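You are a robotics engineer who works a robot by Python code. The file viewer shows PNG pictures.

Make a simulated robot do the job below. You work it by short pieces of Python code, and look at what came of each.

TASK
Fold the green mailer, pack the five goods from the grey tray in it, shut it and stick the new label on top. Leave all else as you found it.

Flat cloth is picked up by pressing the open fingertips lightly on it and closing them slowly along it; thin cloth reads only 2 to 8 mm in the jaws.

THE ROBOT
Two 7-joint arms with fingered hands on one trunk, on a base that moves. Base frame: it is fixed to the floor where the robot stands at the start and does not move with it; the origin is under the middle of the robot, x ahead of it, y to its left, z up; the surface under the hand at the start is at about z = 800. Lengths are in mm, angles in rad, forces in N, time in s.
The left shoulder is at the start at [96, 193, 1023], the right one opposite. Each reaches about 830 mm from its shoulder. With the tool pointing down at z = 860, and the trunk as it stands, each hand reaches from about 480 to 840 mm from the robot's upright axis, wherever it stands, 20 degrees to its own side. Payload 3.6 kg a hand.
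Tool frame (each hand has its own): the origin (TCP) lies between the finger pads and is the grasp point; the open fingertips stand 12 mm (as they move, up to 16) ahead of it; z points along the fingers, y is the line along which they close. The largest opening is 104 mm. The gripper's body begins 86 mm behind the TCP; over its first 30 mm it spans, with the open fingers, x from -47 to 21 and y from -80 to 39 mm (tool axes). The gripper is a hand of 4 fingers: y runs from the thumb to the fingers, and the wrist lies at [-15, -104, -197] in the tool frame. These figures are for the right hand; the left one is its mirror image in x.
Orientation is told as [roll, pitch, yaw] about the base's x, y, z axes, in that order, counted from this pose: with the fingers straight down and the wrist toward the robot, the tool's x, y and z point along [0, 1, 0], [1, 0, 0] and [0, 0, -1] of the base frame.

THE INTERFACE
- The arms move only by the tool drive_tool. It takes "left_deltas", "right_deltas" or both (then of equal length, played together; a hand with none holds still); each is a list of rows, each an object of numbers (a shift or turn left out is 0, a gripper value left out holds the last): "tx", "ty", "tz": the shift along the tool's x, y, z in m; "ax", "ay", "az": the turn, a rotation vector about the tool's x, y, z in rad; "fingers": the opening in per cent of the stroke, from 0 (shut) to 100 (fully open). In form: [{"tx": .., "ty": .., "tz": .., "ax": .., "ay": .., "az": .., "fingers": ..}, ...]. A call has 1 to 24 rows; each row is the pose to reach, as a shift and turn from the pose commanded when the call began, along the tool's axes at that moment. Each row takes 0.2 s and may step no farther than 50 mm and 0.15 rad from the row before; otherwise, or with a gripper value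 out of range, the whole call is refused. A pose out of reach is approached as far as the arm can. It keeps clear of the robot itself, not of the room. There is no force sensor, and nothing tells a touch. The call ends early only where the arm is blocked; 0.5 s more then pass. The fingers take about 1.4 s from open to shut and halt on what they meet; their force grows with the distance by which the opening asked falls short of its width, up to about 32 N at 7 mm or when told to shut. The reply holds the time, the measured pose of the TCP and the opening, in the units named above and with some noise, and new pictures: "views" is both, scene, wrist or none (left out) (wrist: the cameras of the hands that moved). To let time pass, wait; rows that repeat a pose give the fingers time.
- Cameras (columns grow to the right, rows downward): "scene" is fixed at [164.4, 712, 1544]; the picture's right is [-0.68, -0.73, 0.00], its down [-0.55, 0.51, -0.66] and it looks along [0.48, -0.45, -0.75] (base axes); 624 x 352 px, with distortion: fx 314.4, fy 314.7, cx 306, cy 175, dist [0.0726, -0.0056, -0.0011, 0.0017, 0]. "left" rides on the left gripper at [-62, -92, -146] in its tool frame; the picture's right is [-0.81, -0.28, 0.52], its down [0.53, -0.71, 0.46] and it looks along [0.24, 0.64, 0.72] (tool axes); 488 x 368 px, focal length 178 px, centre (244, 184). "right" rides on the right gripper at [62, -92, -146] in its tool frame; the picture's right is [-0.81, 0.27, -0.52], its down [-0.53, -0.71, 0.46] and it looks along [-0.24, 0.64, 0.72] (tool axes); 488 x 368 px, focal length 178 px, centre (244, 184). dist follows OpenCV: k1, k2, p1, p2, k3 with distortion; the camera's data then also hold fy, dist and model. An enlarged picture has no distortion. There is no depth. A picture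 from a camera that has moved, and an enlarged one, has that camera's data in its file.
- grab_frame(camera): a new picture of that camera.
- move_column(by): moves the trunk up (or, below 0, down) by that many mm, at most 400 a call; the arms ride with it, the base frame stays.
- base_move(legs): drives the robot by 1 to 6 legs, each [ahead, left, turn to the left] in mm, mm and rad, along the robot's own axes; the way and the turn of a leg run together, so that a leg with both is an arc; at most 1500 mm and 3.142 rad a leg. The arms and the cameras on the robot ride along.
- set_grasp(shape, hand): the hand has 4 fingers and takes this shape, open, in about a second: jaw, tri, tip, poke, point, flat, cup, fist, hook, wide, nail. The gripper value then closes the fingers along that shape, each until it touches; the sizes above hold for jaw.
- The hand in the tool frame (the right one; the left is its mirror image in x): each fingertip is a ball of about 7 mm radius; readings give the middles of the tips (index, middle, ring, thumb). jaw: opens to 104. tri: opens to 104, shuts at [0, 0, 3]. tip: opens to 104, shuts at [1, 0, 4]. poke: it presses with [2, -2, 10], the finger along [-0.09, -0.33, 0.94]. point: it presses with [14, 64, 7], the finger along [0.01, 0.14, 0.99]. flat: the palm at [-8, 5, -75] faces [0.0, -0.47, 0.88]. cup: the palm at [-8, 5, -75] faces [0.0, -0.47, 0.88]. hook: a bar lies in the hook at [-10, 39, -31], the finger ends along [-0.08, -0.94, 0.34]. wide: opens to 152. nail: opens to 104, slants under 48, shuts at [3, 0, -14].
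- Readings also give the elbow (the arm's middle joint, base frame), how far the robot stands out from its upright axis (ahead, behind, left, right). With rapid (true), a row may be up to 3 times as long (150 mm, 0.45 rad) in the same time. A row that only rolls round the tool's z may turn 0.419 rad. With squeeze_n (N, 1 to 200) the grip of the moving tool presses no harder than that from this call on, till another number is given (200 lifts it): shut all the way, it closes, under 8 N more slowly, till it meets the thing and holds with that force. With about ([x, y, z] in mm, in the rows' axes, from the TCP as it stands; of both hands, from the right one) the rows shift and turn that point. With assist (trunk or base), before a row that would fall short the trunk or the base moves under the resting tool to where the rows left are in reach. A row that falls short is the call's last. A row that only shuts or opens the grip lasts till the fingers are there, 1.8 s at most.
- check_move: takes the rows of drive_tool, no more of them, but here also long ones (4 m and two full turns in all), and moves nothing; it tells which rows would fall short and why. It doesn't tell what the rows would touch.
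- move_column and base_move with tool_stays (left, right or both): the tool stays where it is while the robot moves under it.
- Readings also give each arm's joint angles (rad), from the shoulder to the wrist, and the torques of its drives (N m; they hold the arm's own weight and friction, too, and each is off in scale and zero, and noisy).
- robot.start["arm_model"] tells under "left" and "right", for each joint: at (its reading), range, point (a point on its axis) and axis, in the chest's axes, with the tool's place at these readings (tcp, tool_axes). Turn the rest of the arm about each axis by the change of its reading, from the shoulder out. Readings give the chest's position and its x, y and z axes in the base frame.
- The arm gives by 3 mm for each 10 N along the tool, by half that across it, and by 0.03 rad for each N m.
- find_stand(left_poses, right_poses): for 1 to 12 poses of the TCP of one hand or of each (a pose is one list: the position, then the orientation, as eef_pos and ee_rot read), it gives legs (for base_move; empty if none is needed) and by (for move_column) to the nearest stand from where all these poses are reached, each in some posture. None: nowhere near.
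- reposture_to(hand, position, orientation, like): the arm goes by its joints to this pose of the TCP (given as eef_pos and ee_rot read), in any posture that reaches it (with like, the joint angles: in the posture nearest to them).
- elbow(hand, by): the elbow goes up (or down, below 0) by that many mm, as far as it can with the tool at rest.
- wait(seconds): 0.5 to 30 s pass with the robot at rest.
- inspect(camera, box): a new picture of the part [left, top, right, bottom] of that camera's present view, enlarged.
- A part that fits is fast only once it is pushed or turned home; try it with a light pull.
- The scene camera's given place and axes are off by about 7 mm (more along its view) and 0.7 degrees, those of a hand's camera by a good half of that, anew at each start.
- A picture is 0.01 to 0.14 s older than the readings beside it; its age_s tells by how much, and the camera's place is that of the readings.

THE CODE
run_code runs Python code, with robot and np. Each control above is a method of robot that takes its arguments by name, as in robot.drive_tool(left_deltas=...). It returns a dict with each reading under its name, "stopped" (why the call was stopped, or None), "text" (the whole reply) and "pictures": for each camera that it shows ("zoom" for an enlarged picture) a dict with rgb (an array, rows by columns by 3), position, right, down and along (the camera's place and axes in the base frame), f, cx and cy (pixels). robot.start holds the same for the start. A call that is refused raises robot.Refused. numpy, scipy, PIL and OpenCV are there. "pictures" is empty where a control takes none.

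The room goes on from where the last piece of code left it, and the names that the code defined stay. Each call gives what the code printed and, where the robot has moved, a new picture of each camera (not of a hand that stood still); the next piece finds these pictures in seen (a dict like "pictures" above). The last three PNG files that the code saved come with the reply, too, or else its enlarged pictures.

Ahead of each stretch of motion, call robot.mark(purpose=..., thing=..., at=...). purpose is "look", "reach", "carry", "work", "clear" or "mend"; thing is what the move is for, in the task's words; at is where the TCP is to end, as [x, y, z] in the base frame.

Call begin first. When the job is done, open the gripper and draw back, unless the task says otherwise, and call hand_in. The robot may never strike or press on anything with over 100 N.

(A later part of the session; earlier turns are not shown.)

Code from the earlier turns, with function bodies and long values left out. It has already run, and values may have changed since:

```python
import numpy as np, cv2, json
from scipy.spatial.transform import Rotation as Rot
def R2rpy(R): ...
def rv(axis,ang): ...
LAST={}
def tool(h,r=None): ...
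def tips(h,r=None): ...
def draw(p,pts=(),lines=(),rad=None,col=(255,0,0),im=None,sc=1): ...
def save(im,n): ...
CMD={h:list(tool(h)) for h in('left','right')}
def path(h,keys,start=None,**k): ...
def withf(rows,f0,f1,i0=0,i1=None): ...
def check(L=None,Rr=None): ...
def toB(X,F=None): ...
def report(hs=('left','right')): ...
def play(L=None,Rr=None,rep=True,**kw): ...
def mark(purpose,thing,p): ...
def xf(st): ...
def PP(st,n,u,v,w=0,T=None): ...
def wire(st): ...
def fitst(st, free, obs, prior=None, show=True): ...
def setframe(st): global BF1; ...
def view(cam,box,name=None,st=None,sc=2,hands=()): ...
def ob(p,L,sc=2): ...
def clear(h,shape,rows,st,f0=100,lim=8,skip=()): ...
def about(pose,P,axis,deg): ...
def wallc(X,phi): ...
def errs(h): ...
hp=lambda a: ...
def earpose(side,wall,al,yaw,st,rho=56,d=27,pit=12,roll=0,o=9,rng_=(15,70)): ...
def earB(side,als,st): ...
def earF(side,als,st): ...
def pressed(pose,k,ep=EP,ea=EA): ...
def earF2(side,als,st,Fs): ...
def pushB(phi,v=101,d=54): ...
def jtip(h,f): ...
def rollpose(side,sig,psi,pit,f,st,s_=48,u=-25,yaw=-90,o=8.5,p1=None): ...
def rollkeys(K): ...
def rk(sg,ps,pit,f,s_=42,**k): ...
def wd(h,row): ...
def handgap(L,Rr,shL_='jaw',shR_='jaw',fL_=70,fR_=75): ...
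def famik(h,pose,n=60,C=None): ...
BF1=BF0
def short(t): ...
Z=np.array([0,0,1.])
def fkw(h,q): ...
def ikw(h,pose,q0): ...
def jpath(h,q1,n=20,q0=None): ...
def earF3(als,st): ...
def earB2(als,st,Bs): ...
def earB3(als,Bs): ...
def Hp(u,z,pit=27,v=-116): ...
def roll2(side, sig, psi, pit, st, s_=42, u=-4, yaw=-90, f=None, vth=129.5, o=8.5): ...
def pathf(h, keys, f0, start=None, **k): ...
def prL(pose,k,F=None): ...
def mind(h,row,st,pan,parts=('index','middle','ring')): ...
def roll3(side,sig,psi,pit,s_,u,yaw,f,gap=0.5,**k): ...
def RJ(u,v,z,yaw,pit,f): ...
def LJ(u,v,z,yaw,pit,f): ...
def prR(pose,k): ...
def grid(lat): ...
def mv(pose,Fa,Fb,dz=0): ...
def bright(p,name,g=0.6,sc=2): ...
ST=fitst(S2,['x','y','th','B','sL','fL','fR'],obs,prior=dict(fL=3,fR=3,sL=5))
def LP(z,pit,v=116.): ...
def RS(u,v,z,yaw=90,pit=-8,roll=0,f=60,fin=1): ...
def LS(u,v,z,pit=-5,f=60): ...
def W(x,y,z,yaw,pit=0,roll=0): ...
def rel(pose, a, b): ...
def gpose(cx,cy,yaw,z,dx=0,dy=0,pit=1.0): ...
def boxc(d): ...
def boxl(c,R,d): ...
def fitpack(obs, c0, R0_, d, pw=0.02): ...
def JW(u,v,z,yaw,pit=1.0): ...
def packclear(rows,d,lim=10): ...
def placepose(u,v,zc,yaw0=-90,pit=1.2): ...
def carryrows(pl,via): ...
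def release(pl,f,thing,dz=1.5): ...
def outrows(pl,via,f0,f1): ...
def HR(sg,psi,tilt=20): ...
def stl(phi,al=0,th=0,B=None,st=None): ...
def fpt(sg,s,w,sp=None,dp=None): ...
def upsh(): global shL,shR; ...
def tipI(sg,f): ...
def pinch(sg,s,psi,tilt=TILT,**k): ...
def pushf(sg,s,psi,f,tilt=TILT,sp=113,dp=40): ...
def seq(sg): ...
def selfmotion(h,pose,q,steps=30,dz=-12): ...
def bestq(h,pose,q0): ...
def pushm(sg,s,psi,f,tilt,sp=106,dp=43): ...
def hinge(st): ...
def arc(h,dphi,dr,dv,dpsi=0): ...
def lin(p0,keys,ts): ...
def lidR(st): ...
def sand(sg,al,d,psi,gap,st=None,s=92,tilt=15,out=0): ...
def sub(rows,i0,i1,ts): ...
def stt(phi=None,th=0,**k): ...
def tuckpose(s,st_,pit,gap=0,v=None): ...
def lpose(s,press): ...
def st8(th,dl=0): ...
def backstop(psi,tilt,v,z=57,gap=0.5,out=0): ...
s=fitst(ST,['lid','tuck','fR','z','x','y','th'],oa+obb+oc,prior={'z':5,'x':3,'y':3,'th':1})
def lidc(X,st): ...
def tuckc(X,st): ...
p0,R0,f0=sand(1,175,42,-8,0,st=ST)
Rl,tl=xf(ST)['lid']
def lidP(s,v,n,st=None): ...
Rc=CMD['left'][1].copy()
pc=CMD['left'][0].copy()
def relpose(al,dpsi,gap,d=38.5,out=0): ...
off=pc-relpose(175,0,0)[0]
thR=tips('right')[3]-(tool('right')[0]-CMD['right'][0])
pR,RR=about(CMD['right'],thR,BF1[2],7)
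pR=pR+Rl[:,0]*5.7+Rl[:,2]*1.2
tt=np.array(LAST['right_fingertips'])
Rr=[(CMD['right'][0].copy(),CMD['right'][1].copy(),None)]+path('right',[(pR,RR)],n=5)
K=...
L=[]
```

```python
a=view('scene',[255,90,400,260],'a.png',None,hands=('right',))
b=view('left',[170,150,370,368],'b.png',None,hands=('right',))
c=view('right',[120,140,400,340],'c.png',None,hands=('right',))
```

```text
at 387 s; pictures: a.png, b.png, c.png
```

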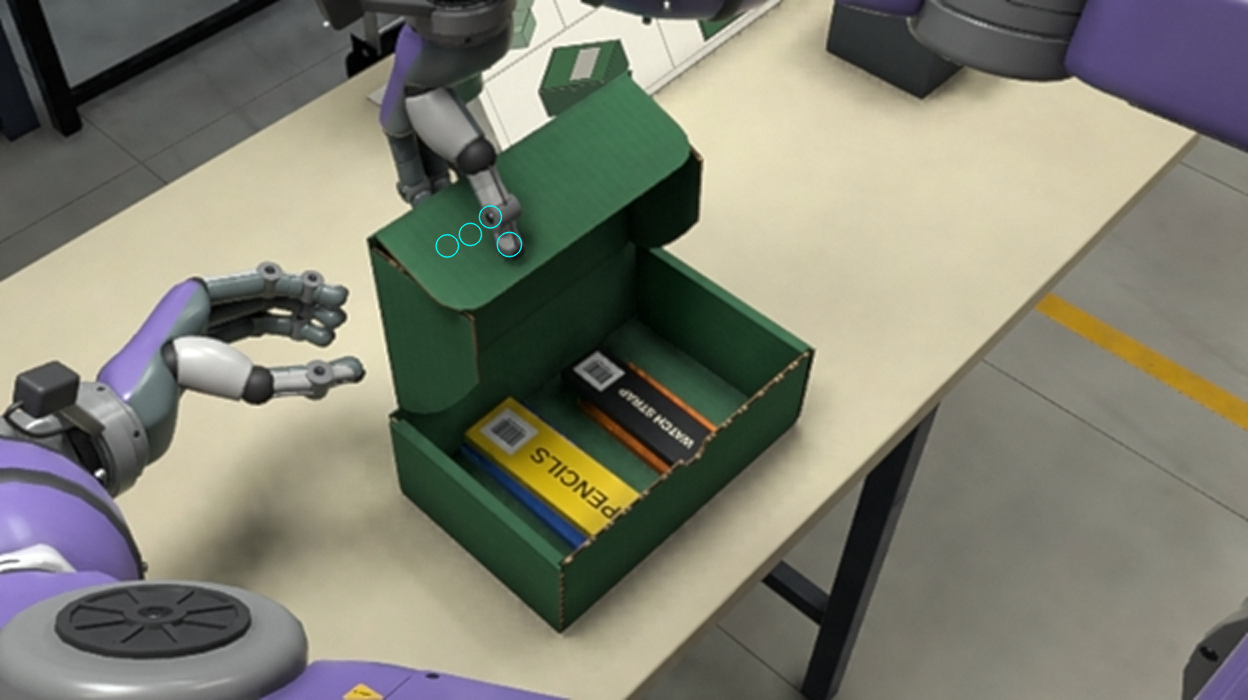

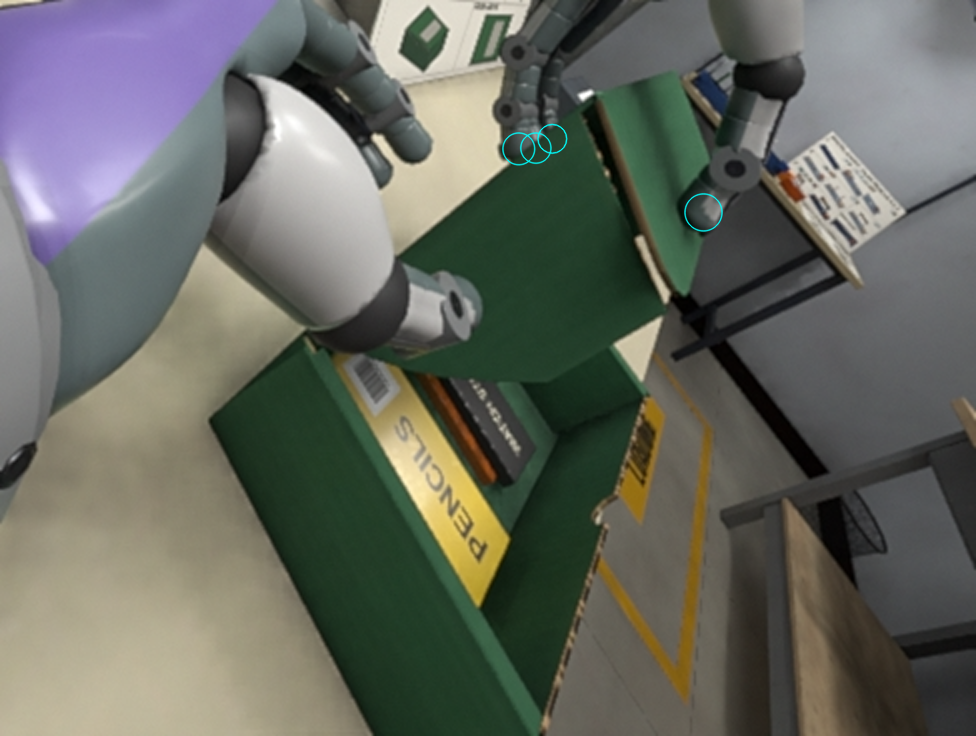

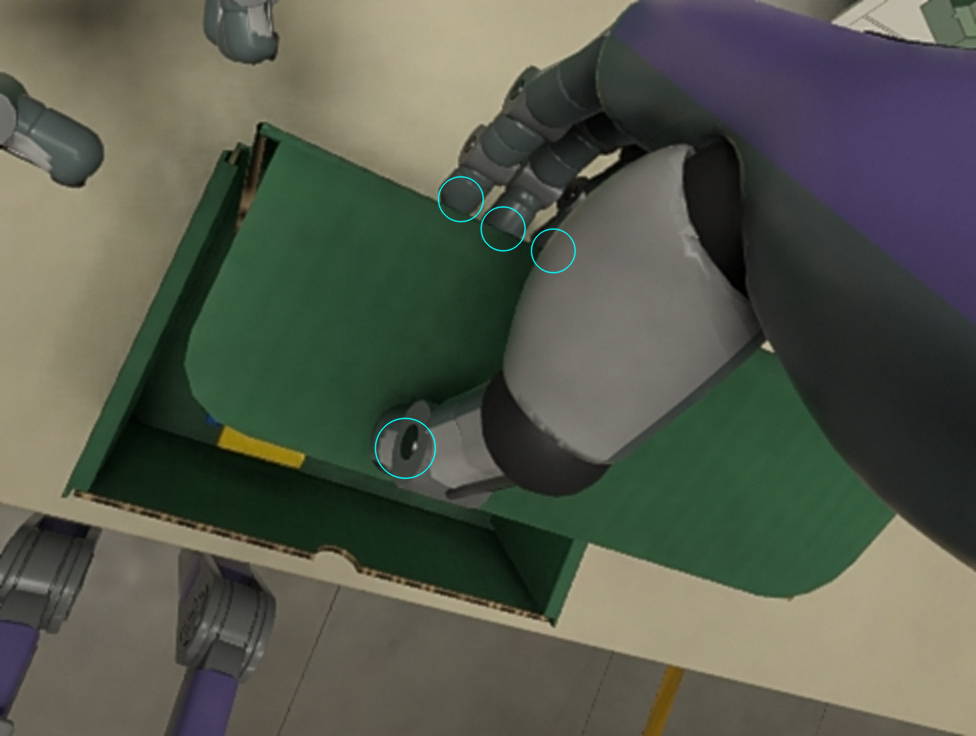

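```python
oa=ob(a,[(369,240,'lid',303,110),(630,74,'lid',303,-110),(703,158,'fR',272.3,-178),(699,221,'fR',220.4,-178),(473,315,'fL',272.3,178),(478,381,'fL',220.4,178),
 (560,570,'sL',-77.5,199.3),(561,632,'sL',-77.5,120),(815,351,'sR',-77.5,-199.3),(800,418,'sR',-77.5,-120),(389,421,'sL',77.5,199.3),(402,490,'sL',77.5,120)])
obb=ob(b,[(662,312,'fL',272.3,178),(548,381,'fL',220.4,178),(210,420,'sL',77.5,120),(305,335,'sL',77.5,199.3),(645,397,'F',-154,-117.5)])
oc=ob(c,[(261,123,'lid',303,110),(64,496,'sL',-77.5,199.3),(555,625,'sR',-77.5,-199.3),(225,151,'sL',77.5,199.3),(225,425,'tuck',375,83),(765,595,'tuck',375,-83)])
s0=stt(None,109,fL=96.5,th=2)
s=fitst(s0,['x','y','z','th','rx','ry','lid','tuck','fR','fL'],oa+obb+oc)
print(lidc(tips('right'),s).round(1));print(tuckc(tips('right')[3],s).round(1))
for nm,p in (('a',a),('b',b),('c',c)): save(draw(p,lines=wire(s),sc=2,col=(255,0,255)),nm+'.png')
S1=s
```

```text
Traceback (most recent call last):
  File "code252", line 6, in <module>
    s0=stt(None,109,fL=96.5,th=2)
TypeError: stt() got multiple values for argument 'th'
at 387 s; pictures: none, as the robot has not moved
```

```python
s0=stt(None,109,fL=96.5);s0['th']=2
s=fitst(s0,['x','y','z','th','rx','ry','lid','tuck','fR','fL'],oa+obb+oc)
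print(lidc(tips('right'),s).round(1));print(tuckc(tips('right')[3],s).round(1))
for nm,p in (('a',a),('b',b),('c',c)): save(draw(p,lines=wire(s),sc=2,col=(255,0,255)),nm+'.png')
S1=s
```

```text
{'x': 540.8, 'y': 308.5, 'z': 801.2, 'th': 1.5, 'rx': -0.3, 'ry': 0.1, 'lid': 1.5, 'tuck': 110.1, 'fR': 94.2, 'fL': 104.6} res [2.5 2.1 0.4 0.7 2.5 1.1 1.5 1.  1.9 3.3 0.9 0.5 0.9 1.  2.1 3.8 1.5 0.6 1.  1.9 1.6 4.9 2.8]
[[ 97.2  46.7  -8.7]
 [ 97.5  29.9  -5.7]
 [100.7  12.4  -5.7]
 [139.7  49.3  54.4]]
[ 54.1  49.3 -10.5]
at 387 s; pictures: a.png, b.png, c.png
```

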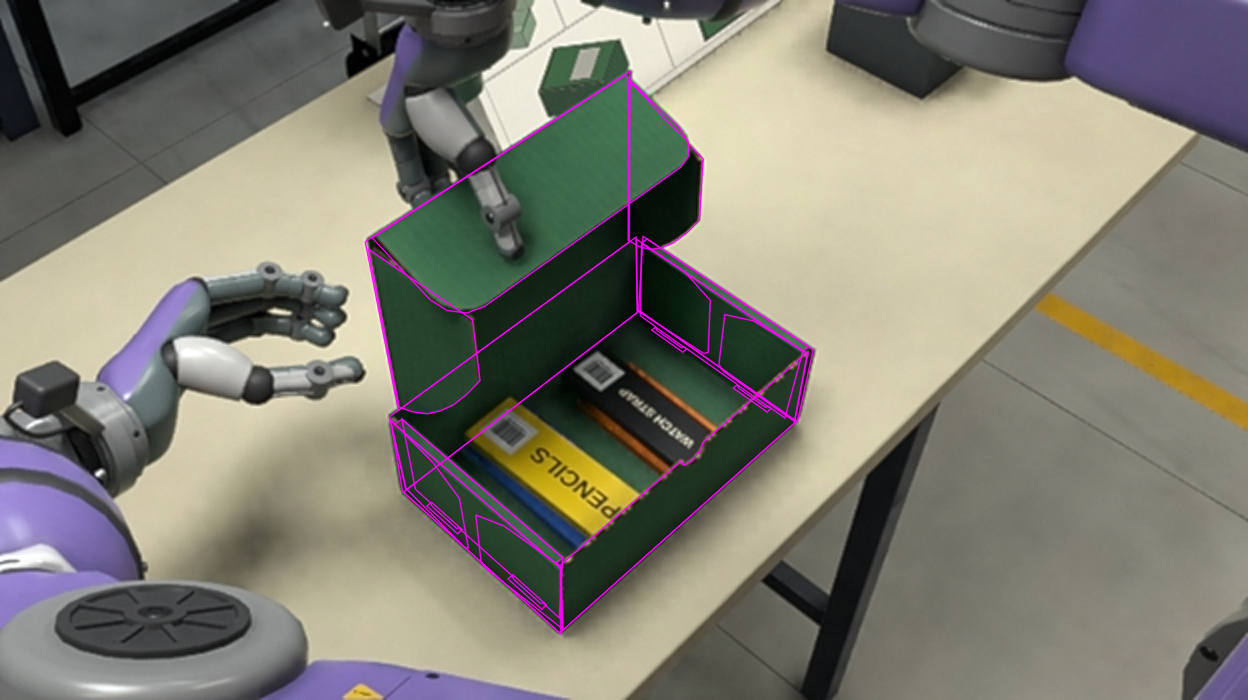

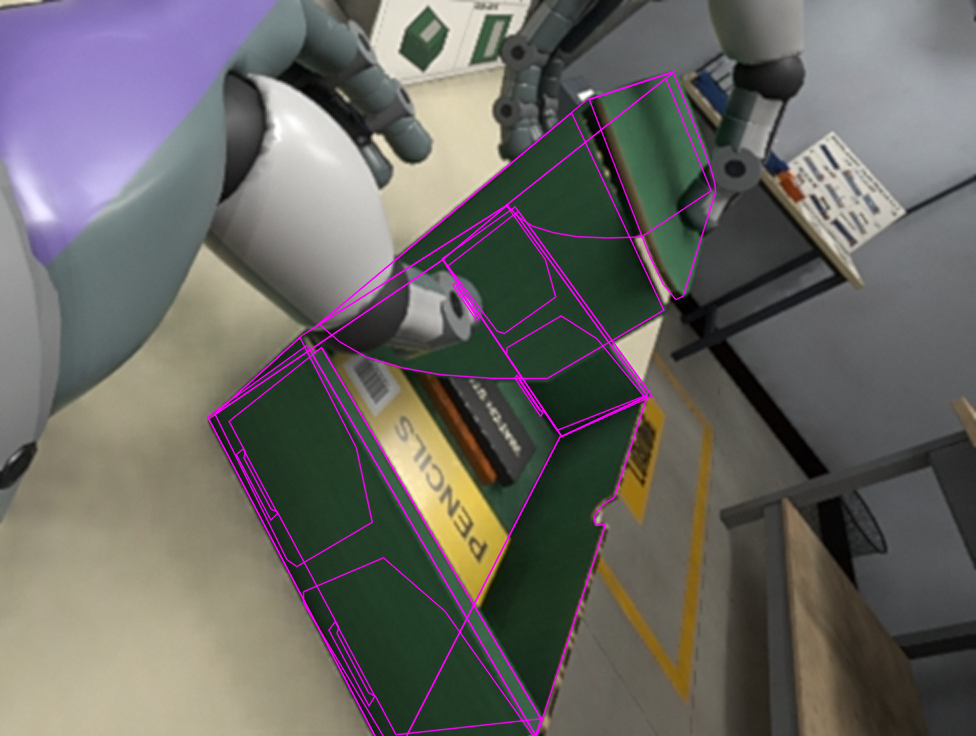

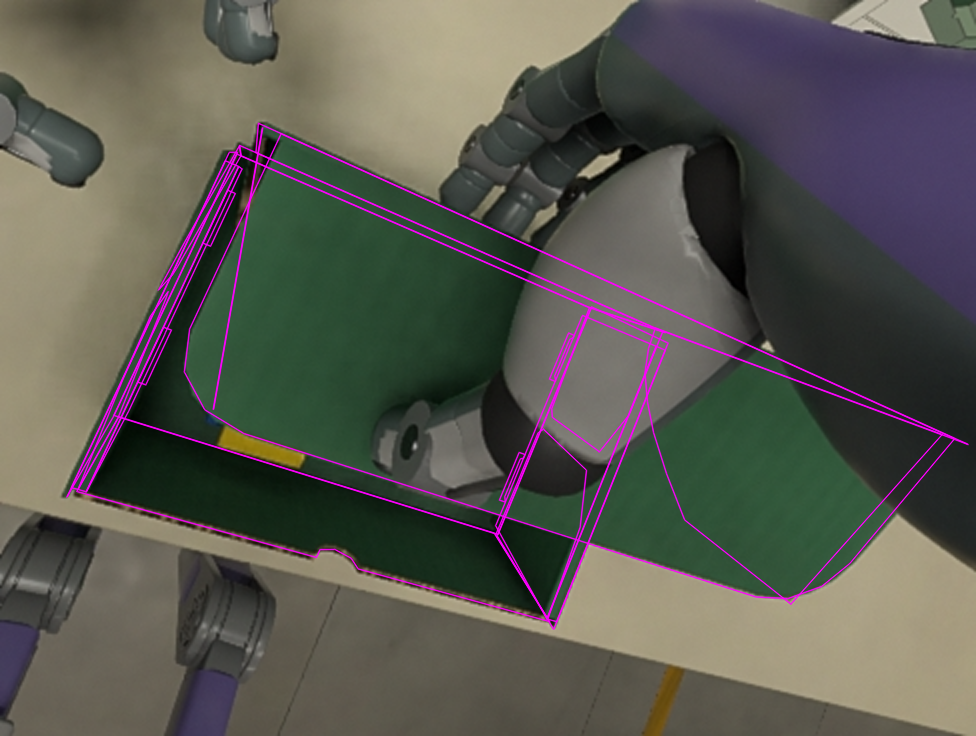

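```python
s0=dict(S1);s0.update(z=802.3,rx=0,ry=0)
S2=fitst(s0,['x','y','th','lid','tuck','fR','fL'],oa+obb+oc)
print(lidc(tips('right'),S2).round(1));print(tuckc(tips('right')[3],S2).round(1))
ST.update(S2);setframe(ST)
print('L now',toB(CMD['left'][0]).round(1),toB(tips('left')).round(1))
for psi,tilt,v in [(-40,42,55),(-45,42,52),(-45,35,50),(-50,40,45),(-35,40,62),(-48,45,50),(-50,50,50)]:
    q=backstop(psi,tilt,v);TT=q[0]+np.array([[-6,59,3],[11,59,4],[28,60,0],[0,-60,2]])@q[1].T
    print(psi,tilt,v,toB(q[0]).round(),wd('left',q),toB(TT).round().tolist(),'\n    ',clear('left','jaw',[q],ST,f0=100))
print({k:v['range'] if isinstance(v,dict) else v for k,v in enumerate(robot.start['arm_model']['left']['joints'])} if 'joints' in robot.start['arm_model']['left'] else robot.start['arm_model']['left'])
```

```text
{'x': 540.8, 'y': 309.4, 'th': 1.6, 'lid': 1.5, 'tuck': 111.0, 'fR': 94.4, 'fL': 103.9} res [2.1 2.5 0.2 0.8 2.2 0.9 2.  1.2 2.2 3.9 1.1 0.9 2.2 1.  2.  3.8 1.6 0.9 1.1 2.  0.8 5.1 2.9]
[[ 95.7  46.5  -9.2]
 [ 96.1  29.8  -6.1]
 [ 99.4  12.3  -6.1]
 [138.4  49.5  53.8]]
[53.9 49.5 -9.8]
L now [ 86.6 140.3 171.1] [[108.3 121.5 174.5]
 [109.9 126.9 157.9]
 [112.2 133.5 143.4]
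 [ 59.4 151.5 172.1]]
-40 42 55 [49. 98. 53.] 546 [[90.0, 55.0, 56.0], [97.0, 63.0, 43.0], [107.0, 73.0, 33.0], [2.0, 135.0, 52.0]] 
     palm-lid:6.3@0 palm-fL:7.1@0 index-B:0.2@0 index-lid:2.6@0 index-fL:4.6@0 thumb-eFL:4.5@0 thumb-eBL:2.9@0 thumb-sL:4.3@0
-45 42 52 [53. 98. 53.] 564 [[90.0, 52.0, 56.0], [98.0, 59.0, 43.0], [108.0, 69.0, 33.0], [9.0, 139.0, 52.0]] 
     index-B:0.2@0 index-lid:4.8@0 thumb-eBL:5.7@0
-45 35 50 [53. 96. 53.] 582 [[90.0, 50.0, 56.0], [96.0, 56.0, 41.0], [106.0, 65.0, 30.0], [9.0, 137.0, 51.0]] 
     index-B:0.1@0 index-lid:7@0 middle-B:8@0 thumb-eBL:3.3@0 thumb-sL:6.2@0
-50 40 45 [57. 94. 53.] 587 [[90.0, 45.0, 56.0], [98.0, 51.0, 42.0], [109.0, 60.0, 32.0], [17.0, 139.0, 52.0]] 
     index-B:0.2@0 index-lid:6.8@0 thumb-eBL:5.8@0
-35 40 62 [ 45. 101.  53.] 533 [[90.0, 62.0, 56.0], [96.0, 70.0, 42.0], [105.0, 81.0, 32.0], [-5.0, 134.0, 52.0]] 
     index-B:0.2@0 index-lid:0.1@0 index-fL:1.5@0 middle-B:7.4@0 thumb-eFL:1.6@0 thumb-eBL:6.1@0 thumb-sL:3.3@0
-48 45 50 [55. 98. 54.] 567 [[90.0, 50.0, 56.0], [99.0, 58.0, 43.0], [110.0, 67.0, 34.0], [14.0, 142.0, 52.0]] 
     palm-lid:6.9@0 index-B:0.2@0 index-lid:4.6@0
-50 50 50 [57. 99. 54.] 560 [[90.0, 50.0, 56.0], [100.0, 58.0, 44.0], [112.0, 67.0, 36.0], [18.0, 144.0, 53.0]] 
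     palm-lid:3.8@0 palm-fL:5@0 index-B:0.3@0 index-lid:3.6@0
{'at': [0.26442, 1.35106, 1.33204, 1.91183, 1.56137, -1.88949, 0.13387], 'range': [[-1.15192, 2.96706], [-0.40143, 2.56563], [-2.56563, 2.56563], [0.03491, 2.51327], [-2.86234, 2.86234], [-2.00713, 2.00713], [-3.00197, 3.00197]], 'point': [[20.0, 124.6, 0.0], [20.0, 192.6, 0.0], [25.3, 284.0, -19.7], [37.2, 503.3, -37.1], [35.1, 520.5, 58.0], [27.8, 495.6, 252.1], [80.6, 495.6, 236.7]], 'axis': [[0.0, -1.0, 0.0], [0.9653, 0.0, 0.2613], [-0.0569, -0.976, 0.2104], [0.9982, -0.0515, 0.0311], [0.0374, 0.1269, -0.9912], [-0.0377, -0.991, -0.1283], [-0.96, 0.0003, 0.2798]], 'slides': [False, False, False, False, False, False, False], 'tcp': [229.5, 480.6, 156.5], 'tool_axes': [[0.0004, 1.0, 0.0002], [0.8013, -0.0004, 0.5983], [0.5983, -0.0001, -0.8013]]}
at 387 s; pictures: none, as the robot has not moved
```

```python
BS=(-46,42,51)
qb=backstop(*BS,gap=0.0)
q1=backstop(-38,30,BS[2],z=118,gap=20,out=48)
q2=backstop(-45,41,BS[2],z=60,gap=12,out=14)
L=withf(path('left',[q1,q2,qb],v=34,w=0.1,blend=22,e1=3),41,100,0,5)
print(len(L),[wd('left',x) for x in L]);print([toB(x[0]).round().tolist() for x in L])
print(clear('left','jaw',L,ST,f0=41,lim=10));print(check(L))
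```

```text
9 [565, 568, 571, 573, 574, 576, 576, 570, 567]
[[85.0, 140.0, 166.0], [81.0, 140.0, 150.0], [77.0, 140.0, 134.0], [73.0, 139.0, 118.0], [69.0, 133.0, 99.0], [67.0, 123.0, 78.0], [63.0, 112.0, 61.0], [56.0, 101.0, 55.0], [53.0, 98.0, 53.0]]
index-B:-0.3@8 index-lid:4.6@8 thumb-eBL:6.2@8 palm-lid:8@8 palm-fL:9@8 middle-B:8.7@8 thumb-sL:9@8
every row is in reach
at 387 s; pictures: scene
```

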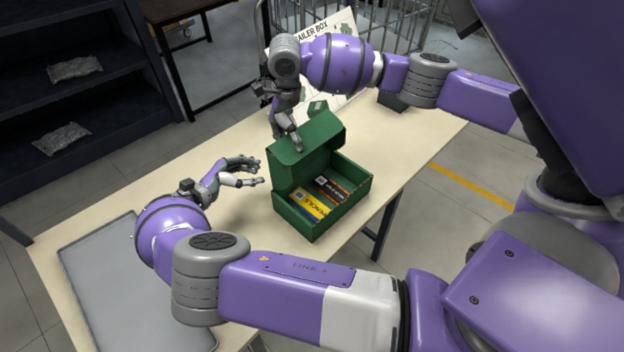

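```python
L=withf(path('left',[q1,q2,qb],v=30,w=0.09,blend=22,e1=3),41,100,0,5)
print(handgap(L,[(CMD['right'][0],CMD['right'][1],None)],fL_=41,fR_=58))
mark('reach','back wall of the mailer',L[-1][0])
r=play(L)
report(['right'])
a=view('scene',[255,90,400,260],'a.png',ST,hands=('left','right'))
b=view('left',[150,120,400,368],'b.png',ST,hands=('left',))
```

```text
[59, 58, 59, 64, 71, 78, 82, 78, 76]
left tcpB [53.2 96.1 52. ] err [ 0.1 -1.6 -1.4] [0.003 0.002 0.002] gap 96.1 tips [[-6.1, 58.1, 3.1], [11.8, 58.9, 4.0], [28.3, 58.6, 0.1], [-0.3, -60.3, 0.4]]
   tipsB [[89.1, 50.0, 54.2], [97.7, 57.3, 40.3], [107.5, 67.3, 30.7], [10.9, 139.0, 52.2]]
   q [1.848, 0.492, -2.149, 0.873, -0.005, 1.007, 2.248] tau [17.95, -0.22, 5.3, -2.98, 0.83, 0.54, -0.12] elbowB [-145.  340.  326.]
t 389.6 chest [90.9, 326.0, 1202.8]
right tcpB [ 66.3  45.  199.5] err [-0.4 -0.6  0.3] [-0.002  0.002  0.003] gap 59.0 tips [[5.7, 37.6, 4.4], [-11.0, 36.6, 3.2], [-28.2, 37.3, 0.3], [0.3, -37.8, 2.5]]
   tipsB [[95.0, 46.5, 174.3], [92.5, 30.0, 175.9], [92.2, 12.7, 177.9], [34.3, 50.0, 219.2]]
   q [1.939, 0.054, -1.276, 0.93, 1.299, -1.733, 0.951] tau [26.51, 0.32, 6.73, 0.73, -0.39, 0.34, -0.05] elbowB [-123. -162.  374.]
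t 389.6 chest [90.9, 326.0, 1202.8]
at 391 s; pictures: scene, right, left, a.png, b.png
```

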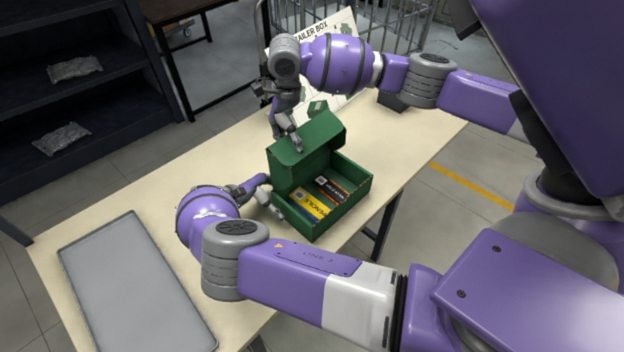

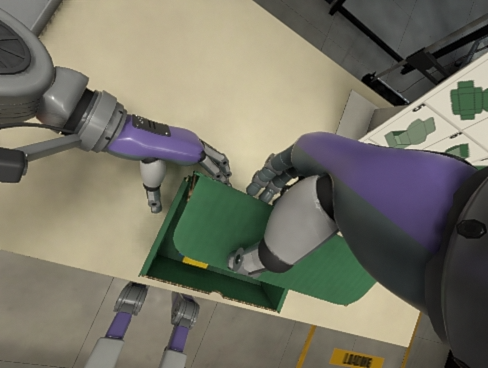

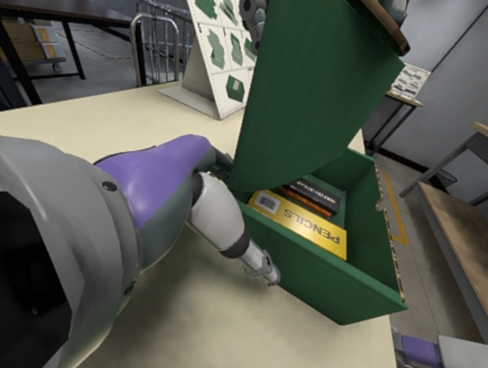

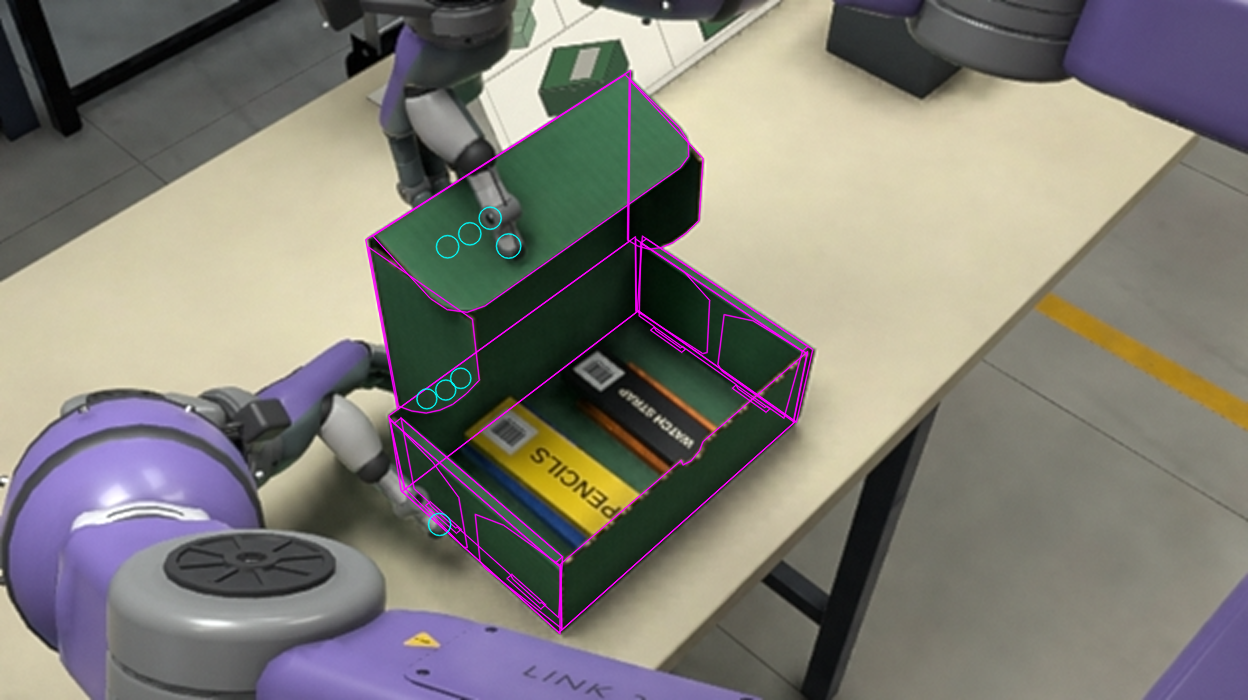

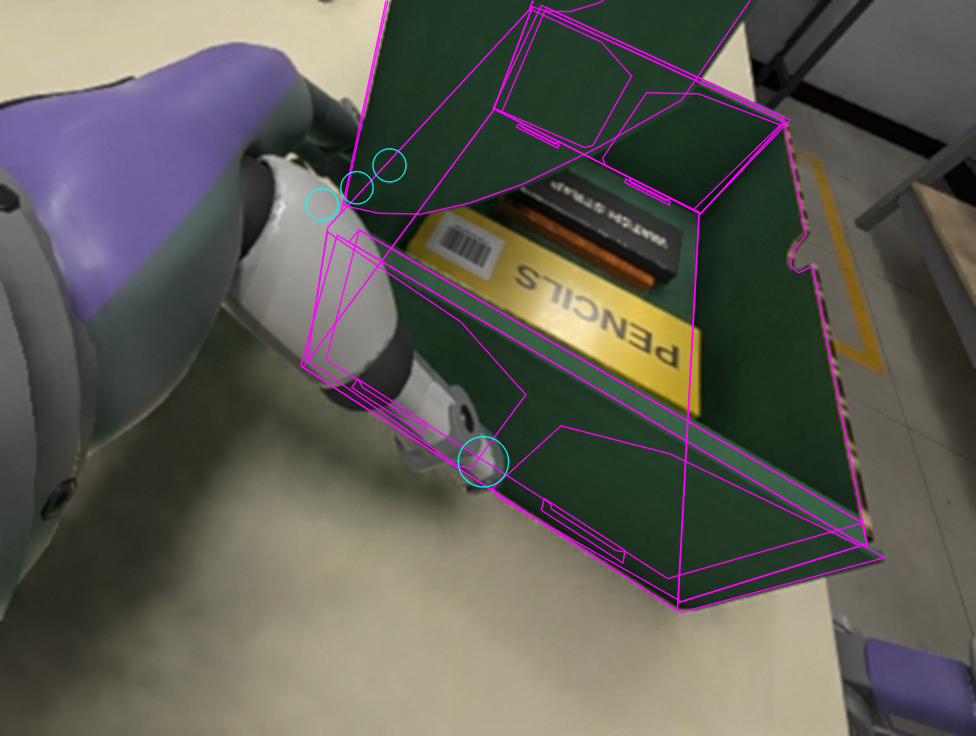

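```python
TT=np.array([[5.7,37.6,4.4],[-11.2,36.7,3.9],[-28.4,37.1,0.2],[0.2,-38.0,2.4]])
RC0=CMD['right'][1].copy();pC0=CMD['right'][0].copy()
print('cmd tips',lidc(pC0+TT@RC0.T,ST).round(1),tuckc(pC0+RC0@TT[3],ST).round(1))
from scipy.optimize import brentq
PHI0=180-ST['B']-ST['lid']
NT0=tuckc(pC0+RC0@TT[3],ST)[2];NF0=lidc(pC0+TT@RC0.T,ST)[:3,2].max();VT0=tuckc(pC0+RC0@TT[3],ST)[1];print(PHI0,NT0,NF0,VT0)
def closepose(phi,th,s_t,nf=None,st=None):
    s=dict(st or ST);s['lid']=180-s['B']-phi;s['tuck']=th
    T=PP(s,'tuck',302.5+s_t,VT0,NT0)
    def g(d):
        R=rv(BF1[2],np.radians(d))@RC0;p=T-R@TT[3];return p,R
    d=brentq(lambda d:lidc(g(d)[0]+TT@g(d)[1].T,s)[:3,2].max()-(NF0 if nf is None else nf),phi-PHI0-15,phi-PHI0+35)
    p,R=g(d);return (p,R,None),s,d
for phi,th,s_t in [(PHI0,111,53.8),(80,111,52),(65,111,49.5),(50,111,47),(40,111,45),(32,111,44),(22,111,42)]:
    q,s,d=closepose(phi,th,s_t)
    X=q[0]+TT@q[1].T
    print(phi,round(d,1),'tcp',toB(q[0]).round(),'wd',wd('right',q),'lid',lidc(X,s).round(1).tolist(),'thumbB',toB(X[3]).round(1),'\n     ',clear('right','jaw',[q],s,f0=58))
```

```text
cmd tips [[ 94.9  47.1  -9.5]
 [ 95.7  30.5  -6.5]
 [ 98.5  13.1  -6.3]
 [137.2  50.6  53.4]] [53.9 50.6 -8.6]
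92.51439557527473 -8.602615538572747 -6.297405114453022 50.59584524847152
92.51439557527473 0.1 tcp [ 67.  46. 199.] wd 563 lid [[94.9, 47.1, -9.5], [95.7, 30.5, -6.5], [98.5, 13.1, -6.3], [137.3, 50.6, 53.3]] thumbB [ 34.7  50.6 219.1] 
      index-lid:0.2@0 middle-lid:-2.3@0 ring-lid:-2.8@0 thumb-tuck:-1.7@0
80 -10.0 tcp [ 42.  46. 193.] wd 503 lid [[92.9, 47.1, -9.3], [93.8, 30.5, -6.4], [96.7, 13.1, -6.3], [137.9, 50.6, 51.6]] thumbB [  7.1  50.6 206.4] 
      index-lid:0.1@0 middle-lid:-2.4@0 ring-lid:-2.8@0 thumb-tuck:-1.7@0
65 -22.0 tcp [ 16.  46. 178.] wd 437 lid [[90.6, 47.1, -9.2], [91.7, 30.5, -6.3], [94.5, 13.1, -6.3], [138.8, 50.6, 49.3]] thumbB [-21.4  50.6 184.6] 
      index-lid:0@0 middle-lid:-2.5@0 ring-lid:-2.8@0 thumb-tuck:-1.7@0
50 -34.2 tcp [ -6.  46. 158.] wd 380 lid [[88.8, 47.1, -9.1], [90.0, 30.5, -6.3], [92.8, 13.1, -6.5], [139.7, 50.6, 47.0]] thumbB [-43.9  50.6 156.4] 
      index-lid:0@0 middle-lid:-2.5@0 ring-lid:-2.6@0 thumb-tuck:-1.7@0
40 -42.1 tcp [-18.  46. 142.] wd 353 lid [[87.4, 47.1, -9.1], [88.8, 30.5, -6.3], [91.6, 13.1, -6.6], [140.4, 50.6, 45.1]] thumbB [-54.6  50.6 135.3] 
      index-lid:-0@0 middle-lid:-2.5@0 ring-lid:-2.5@0 thumb-tuck:-1.7@0
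32 -49.1 tcp [-25.  46. 128.] wd 339 lid [[86.8, 47.1, -9.0], [88.2, 30.5, -6.3], [91.0, 13.1, -6.6], [140.8, 50.6, 44.2]] thumbB [-60.9  50.6 116.8] 
      index-lid:-0@0 middle-lid:-2.5@0 ring-lid:-2.5@0 thumb-tuck:-1.7@0
22 -57.1 tcp [-31.  46. 110.] wd 333 lid [[85.7, 47.1, -9.0], [87.2, 30.5, -6.3], [90.0, 13.1, -6.7], [141.5, 50.6, 42.3]] thumbB [-65.1  50.6  93.4] 
      index-lid:-0@0 middle-lid:-2.5@0 ring-lid:-2.4@0 thumb-tuck:-1.7@0
at 391 s; pictures: none, as the robot has not moved
```

```python
def sT(phi): return np.interp(phi,[22,PHI0],[42,53.8])
allr=[closepose(ph,111,sT(ph))[0] for ph in np.linspace(90,22,18)]
print(check(None,allr))
ph1=[91,87.5,83,78.5,74,69.5,65,61,58.5]
Rr=[closepose(ph,111,sT(ph))[0] for ph in ph1]
mark('work','lid of the mailer',Rr[-1][0])
r=play(None,Rr)
report(['left'])
s=stt(58.5,111)
a=view('scene',[255,90,400,260],'a.png',s,hands=('right',))
b=view('left',[150,20,440,330],'b.png',s,hands=('right',))
```

```text
every row is in reach
right tcpB [  5.   45.8 172.1] err [-0.9  0.2  1.9] [-0.     0.001  0.005] gap 59.1 tips [[6.0, 33.1, 4.6], [-11.2, 36.4, 5.0], [-29.0, 36.5, 0.3], [-0.4, -41.0, 2.5]]
   tipsB [[37.6, 48.4, 163.1], [38.7, 31.0, 161.1], [37.2, 13.0, 164.6], [-35.7, 50.4, 175.6]]
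   q [1.848, 0.354, -1.414, 1.838, 0.937, -1.625, 1.529] tau [20.2, -0.66, 8.49, 0.23, -0.29, 0.44, 0.05] elbowB [-140. -253.  348.]
t 395.1 chest [90.8, 326.0, 1203.0]
left tcpB [53.1 96.3 52.5] err [ 0.  -1.4 -0.9] [0.001 0.002 0.001] gap 96.1 tips [[-6.1, 58.1, 3.1], [11.8, 58.9, 4.0], [28.3, 58.6, 0.1], [-0.3, -60.3, 0.4]]
   tipsB [[89.0, 50.1, 54.9], [97.6, 57.4, 40.9], [107.4, 67.3, 31.3], [10.8, 139.3, 52.6]]
   q [1.848, 0.494, -2.149, 0.874, -0.005, 1.005, 2.248] tau [17.79, 0.41, 5.2, -2.8, 0.75, 0.42, -0.1] elbowB [-145.  340.  326.]
t 395.1 chest [90.8, 326.0, 1203.0]
at 396 s; pictures: scene, right, a.png, b.png
```

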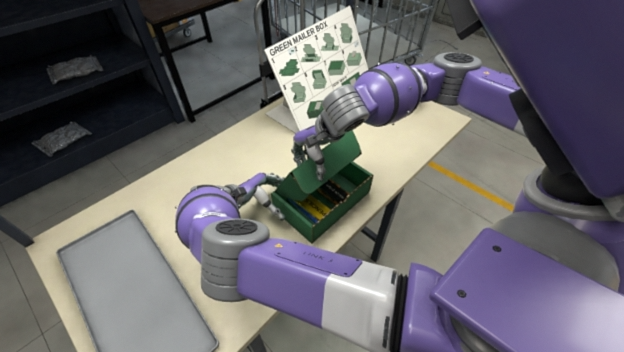

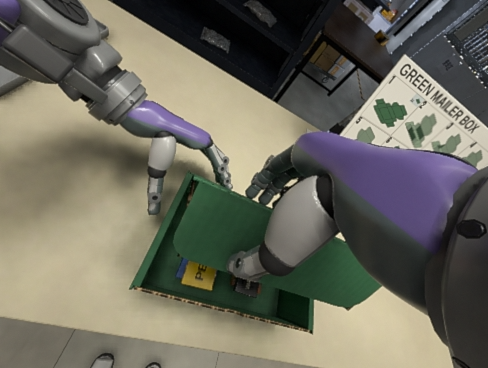

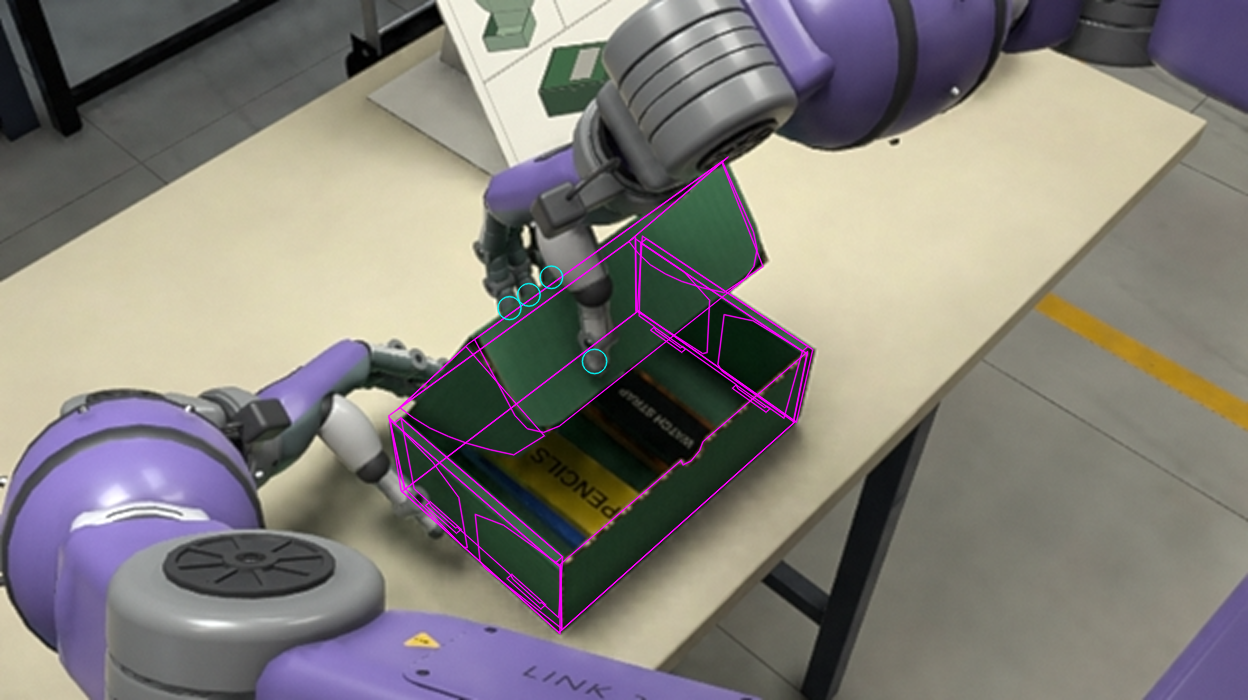

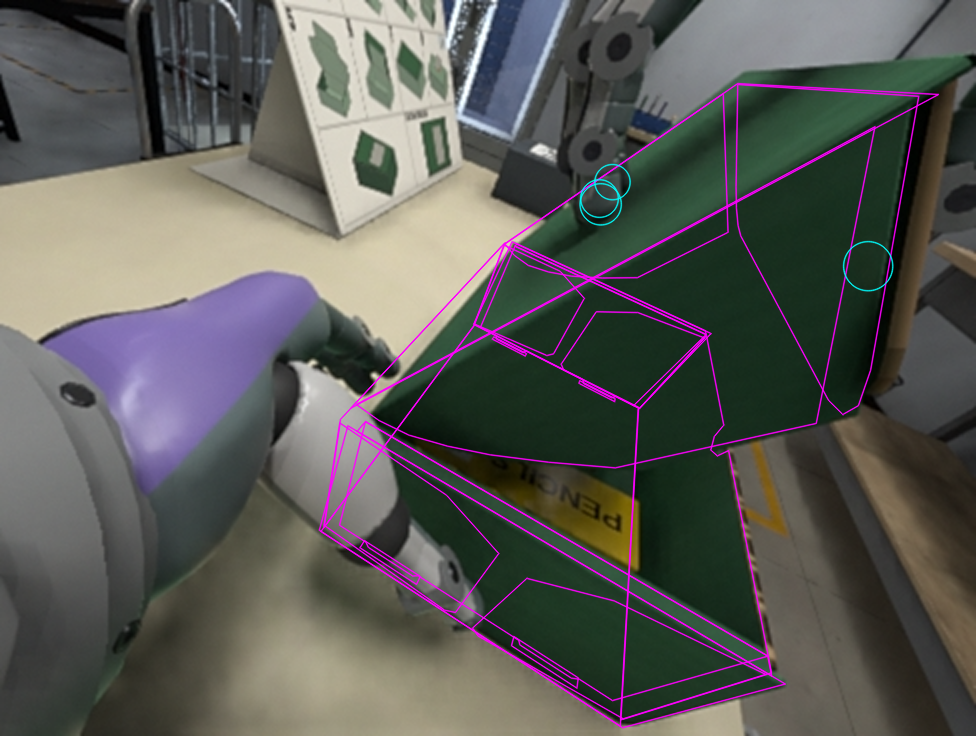

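```python
a=view('scene',[262,150,392,250],'a.png',None,hands=('right',))
b=view('left',[200,20,488,300],'b.png',None,hands=('right',))
c=view('right',[120,160,400,350],'c.png',None,hands=('right',))
```

```text
at 400 s; pictures: a.png, b.png, c.png
```

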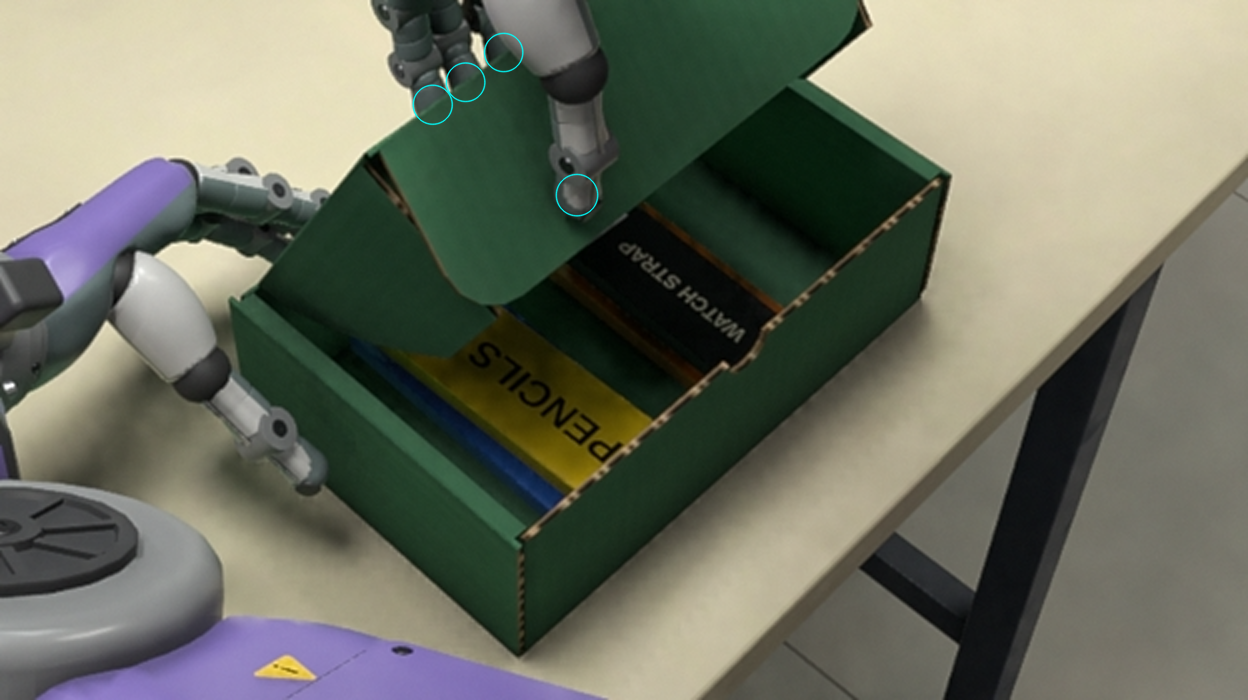

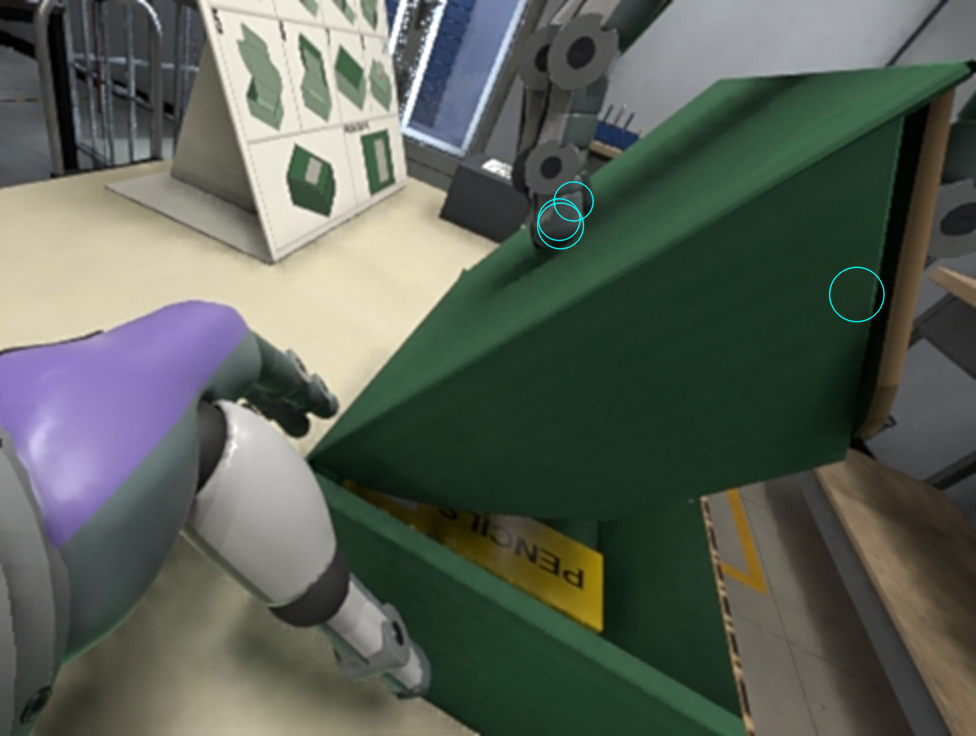

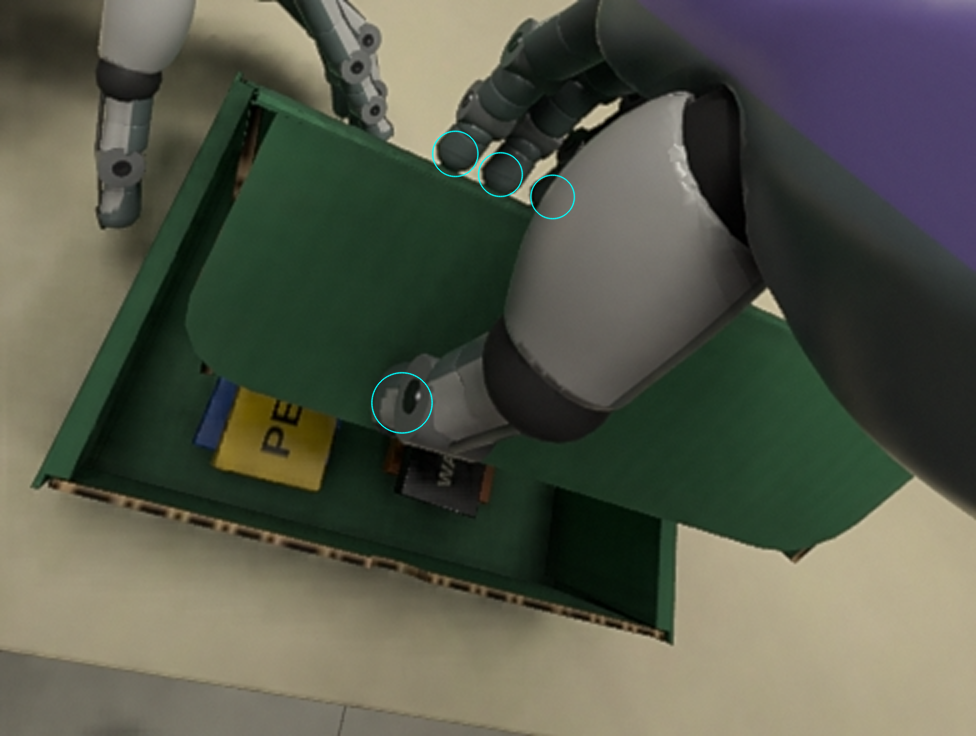

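```python
oa=ob(a,[(366,154,'lid',303,110),(871,22,'fR',272.3,-178),(497,313,'fL',272.3,178),(452,356,'fL',220.4,178),(512,301,'tuck',375,83),
 (517,543,'sL',-77.5,199.3),(519,656,'sL',-77.5,120),(950,176,'sR',-77.5,-199.3),(922,299,'sR',-77.5,-120),(230,299,'sL',77.5,199.3)])
obb=ob(b,[(972,64,'lid',303,110),(718,81,'lid',303,-110),(845,460,'fL',272.3,178),(890,388,'tuck',353,105),(310,459,'lid',154,110),(464,271,'B',154,-117.5)])
oc=ob(c,[(254,90,'lid',303,110),(32,487,'sL',-77.5,199.3),(673,644,'sR',-77.5,-199.3),(238,73,'sL',77.5,199.3),(222,376,'tuck',375,83),(768,547,'tuck',375,-83),(204,371,'fL',272.3,178),(796,560,'fR',272.3,-178)])
s0=stt(58.5,108,B=90)
s=fitst(s0,['x','y','th','B','lid','tuck','fR','fL'],oa+obb+oc)
print('phi',180-s['B']-s['lid'],toB(hinge(s)))
print(lidc(tips('right'),s).round(1));print(tuckc(tips('right')[3],s).round(1))
for nm,p in (('a',a),('b',b),('c',c)): save(draw(p,lines=wire(s),sc=2,col=(255,0,255)),nm+'.png')
S1=s
```

```text
{'x': 540.1, 'y': 309.7, 'th': 1.7, 'B': 91.3, 'lid': 26.5, 'tuck': 113.6, 'fR': 94.2, 'fL': 103.4} res [2.  0.6 0.5 0.8 2.8 1.3 0.8 1.  0.9 1.3 0.6 0.8 1.1 0.3 2.8 1.1 0.8 0.6 1.5 0.8 5.6 4.  0.4 0.8]
phi 62.22512796871865 [74.01334683  0.37994924 79.78090505]
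[[ 90.7  48.   -6.7]
 [ 88.4  30.7  -6.7]
 [ 92.2  12.6  -6.9]
 [135.8  50.1  52.4]]
[53.1 50.1 -9.4]
at 400 s; pictures: a.png, b.png, c.png
```

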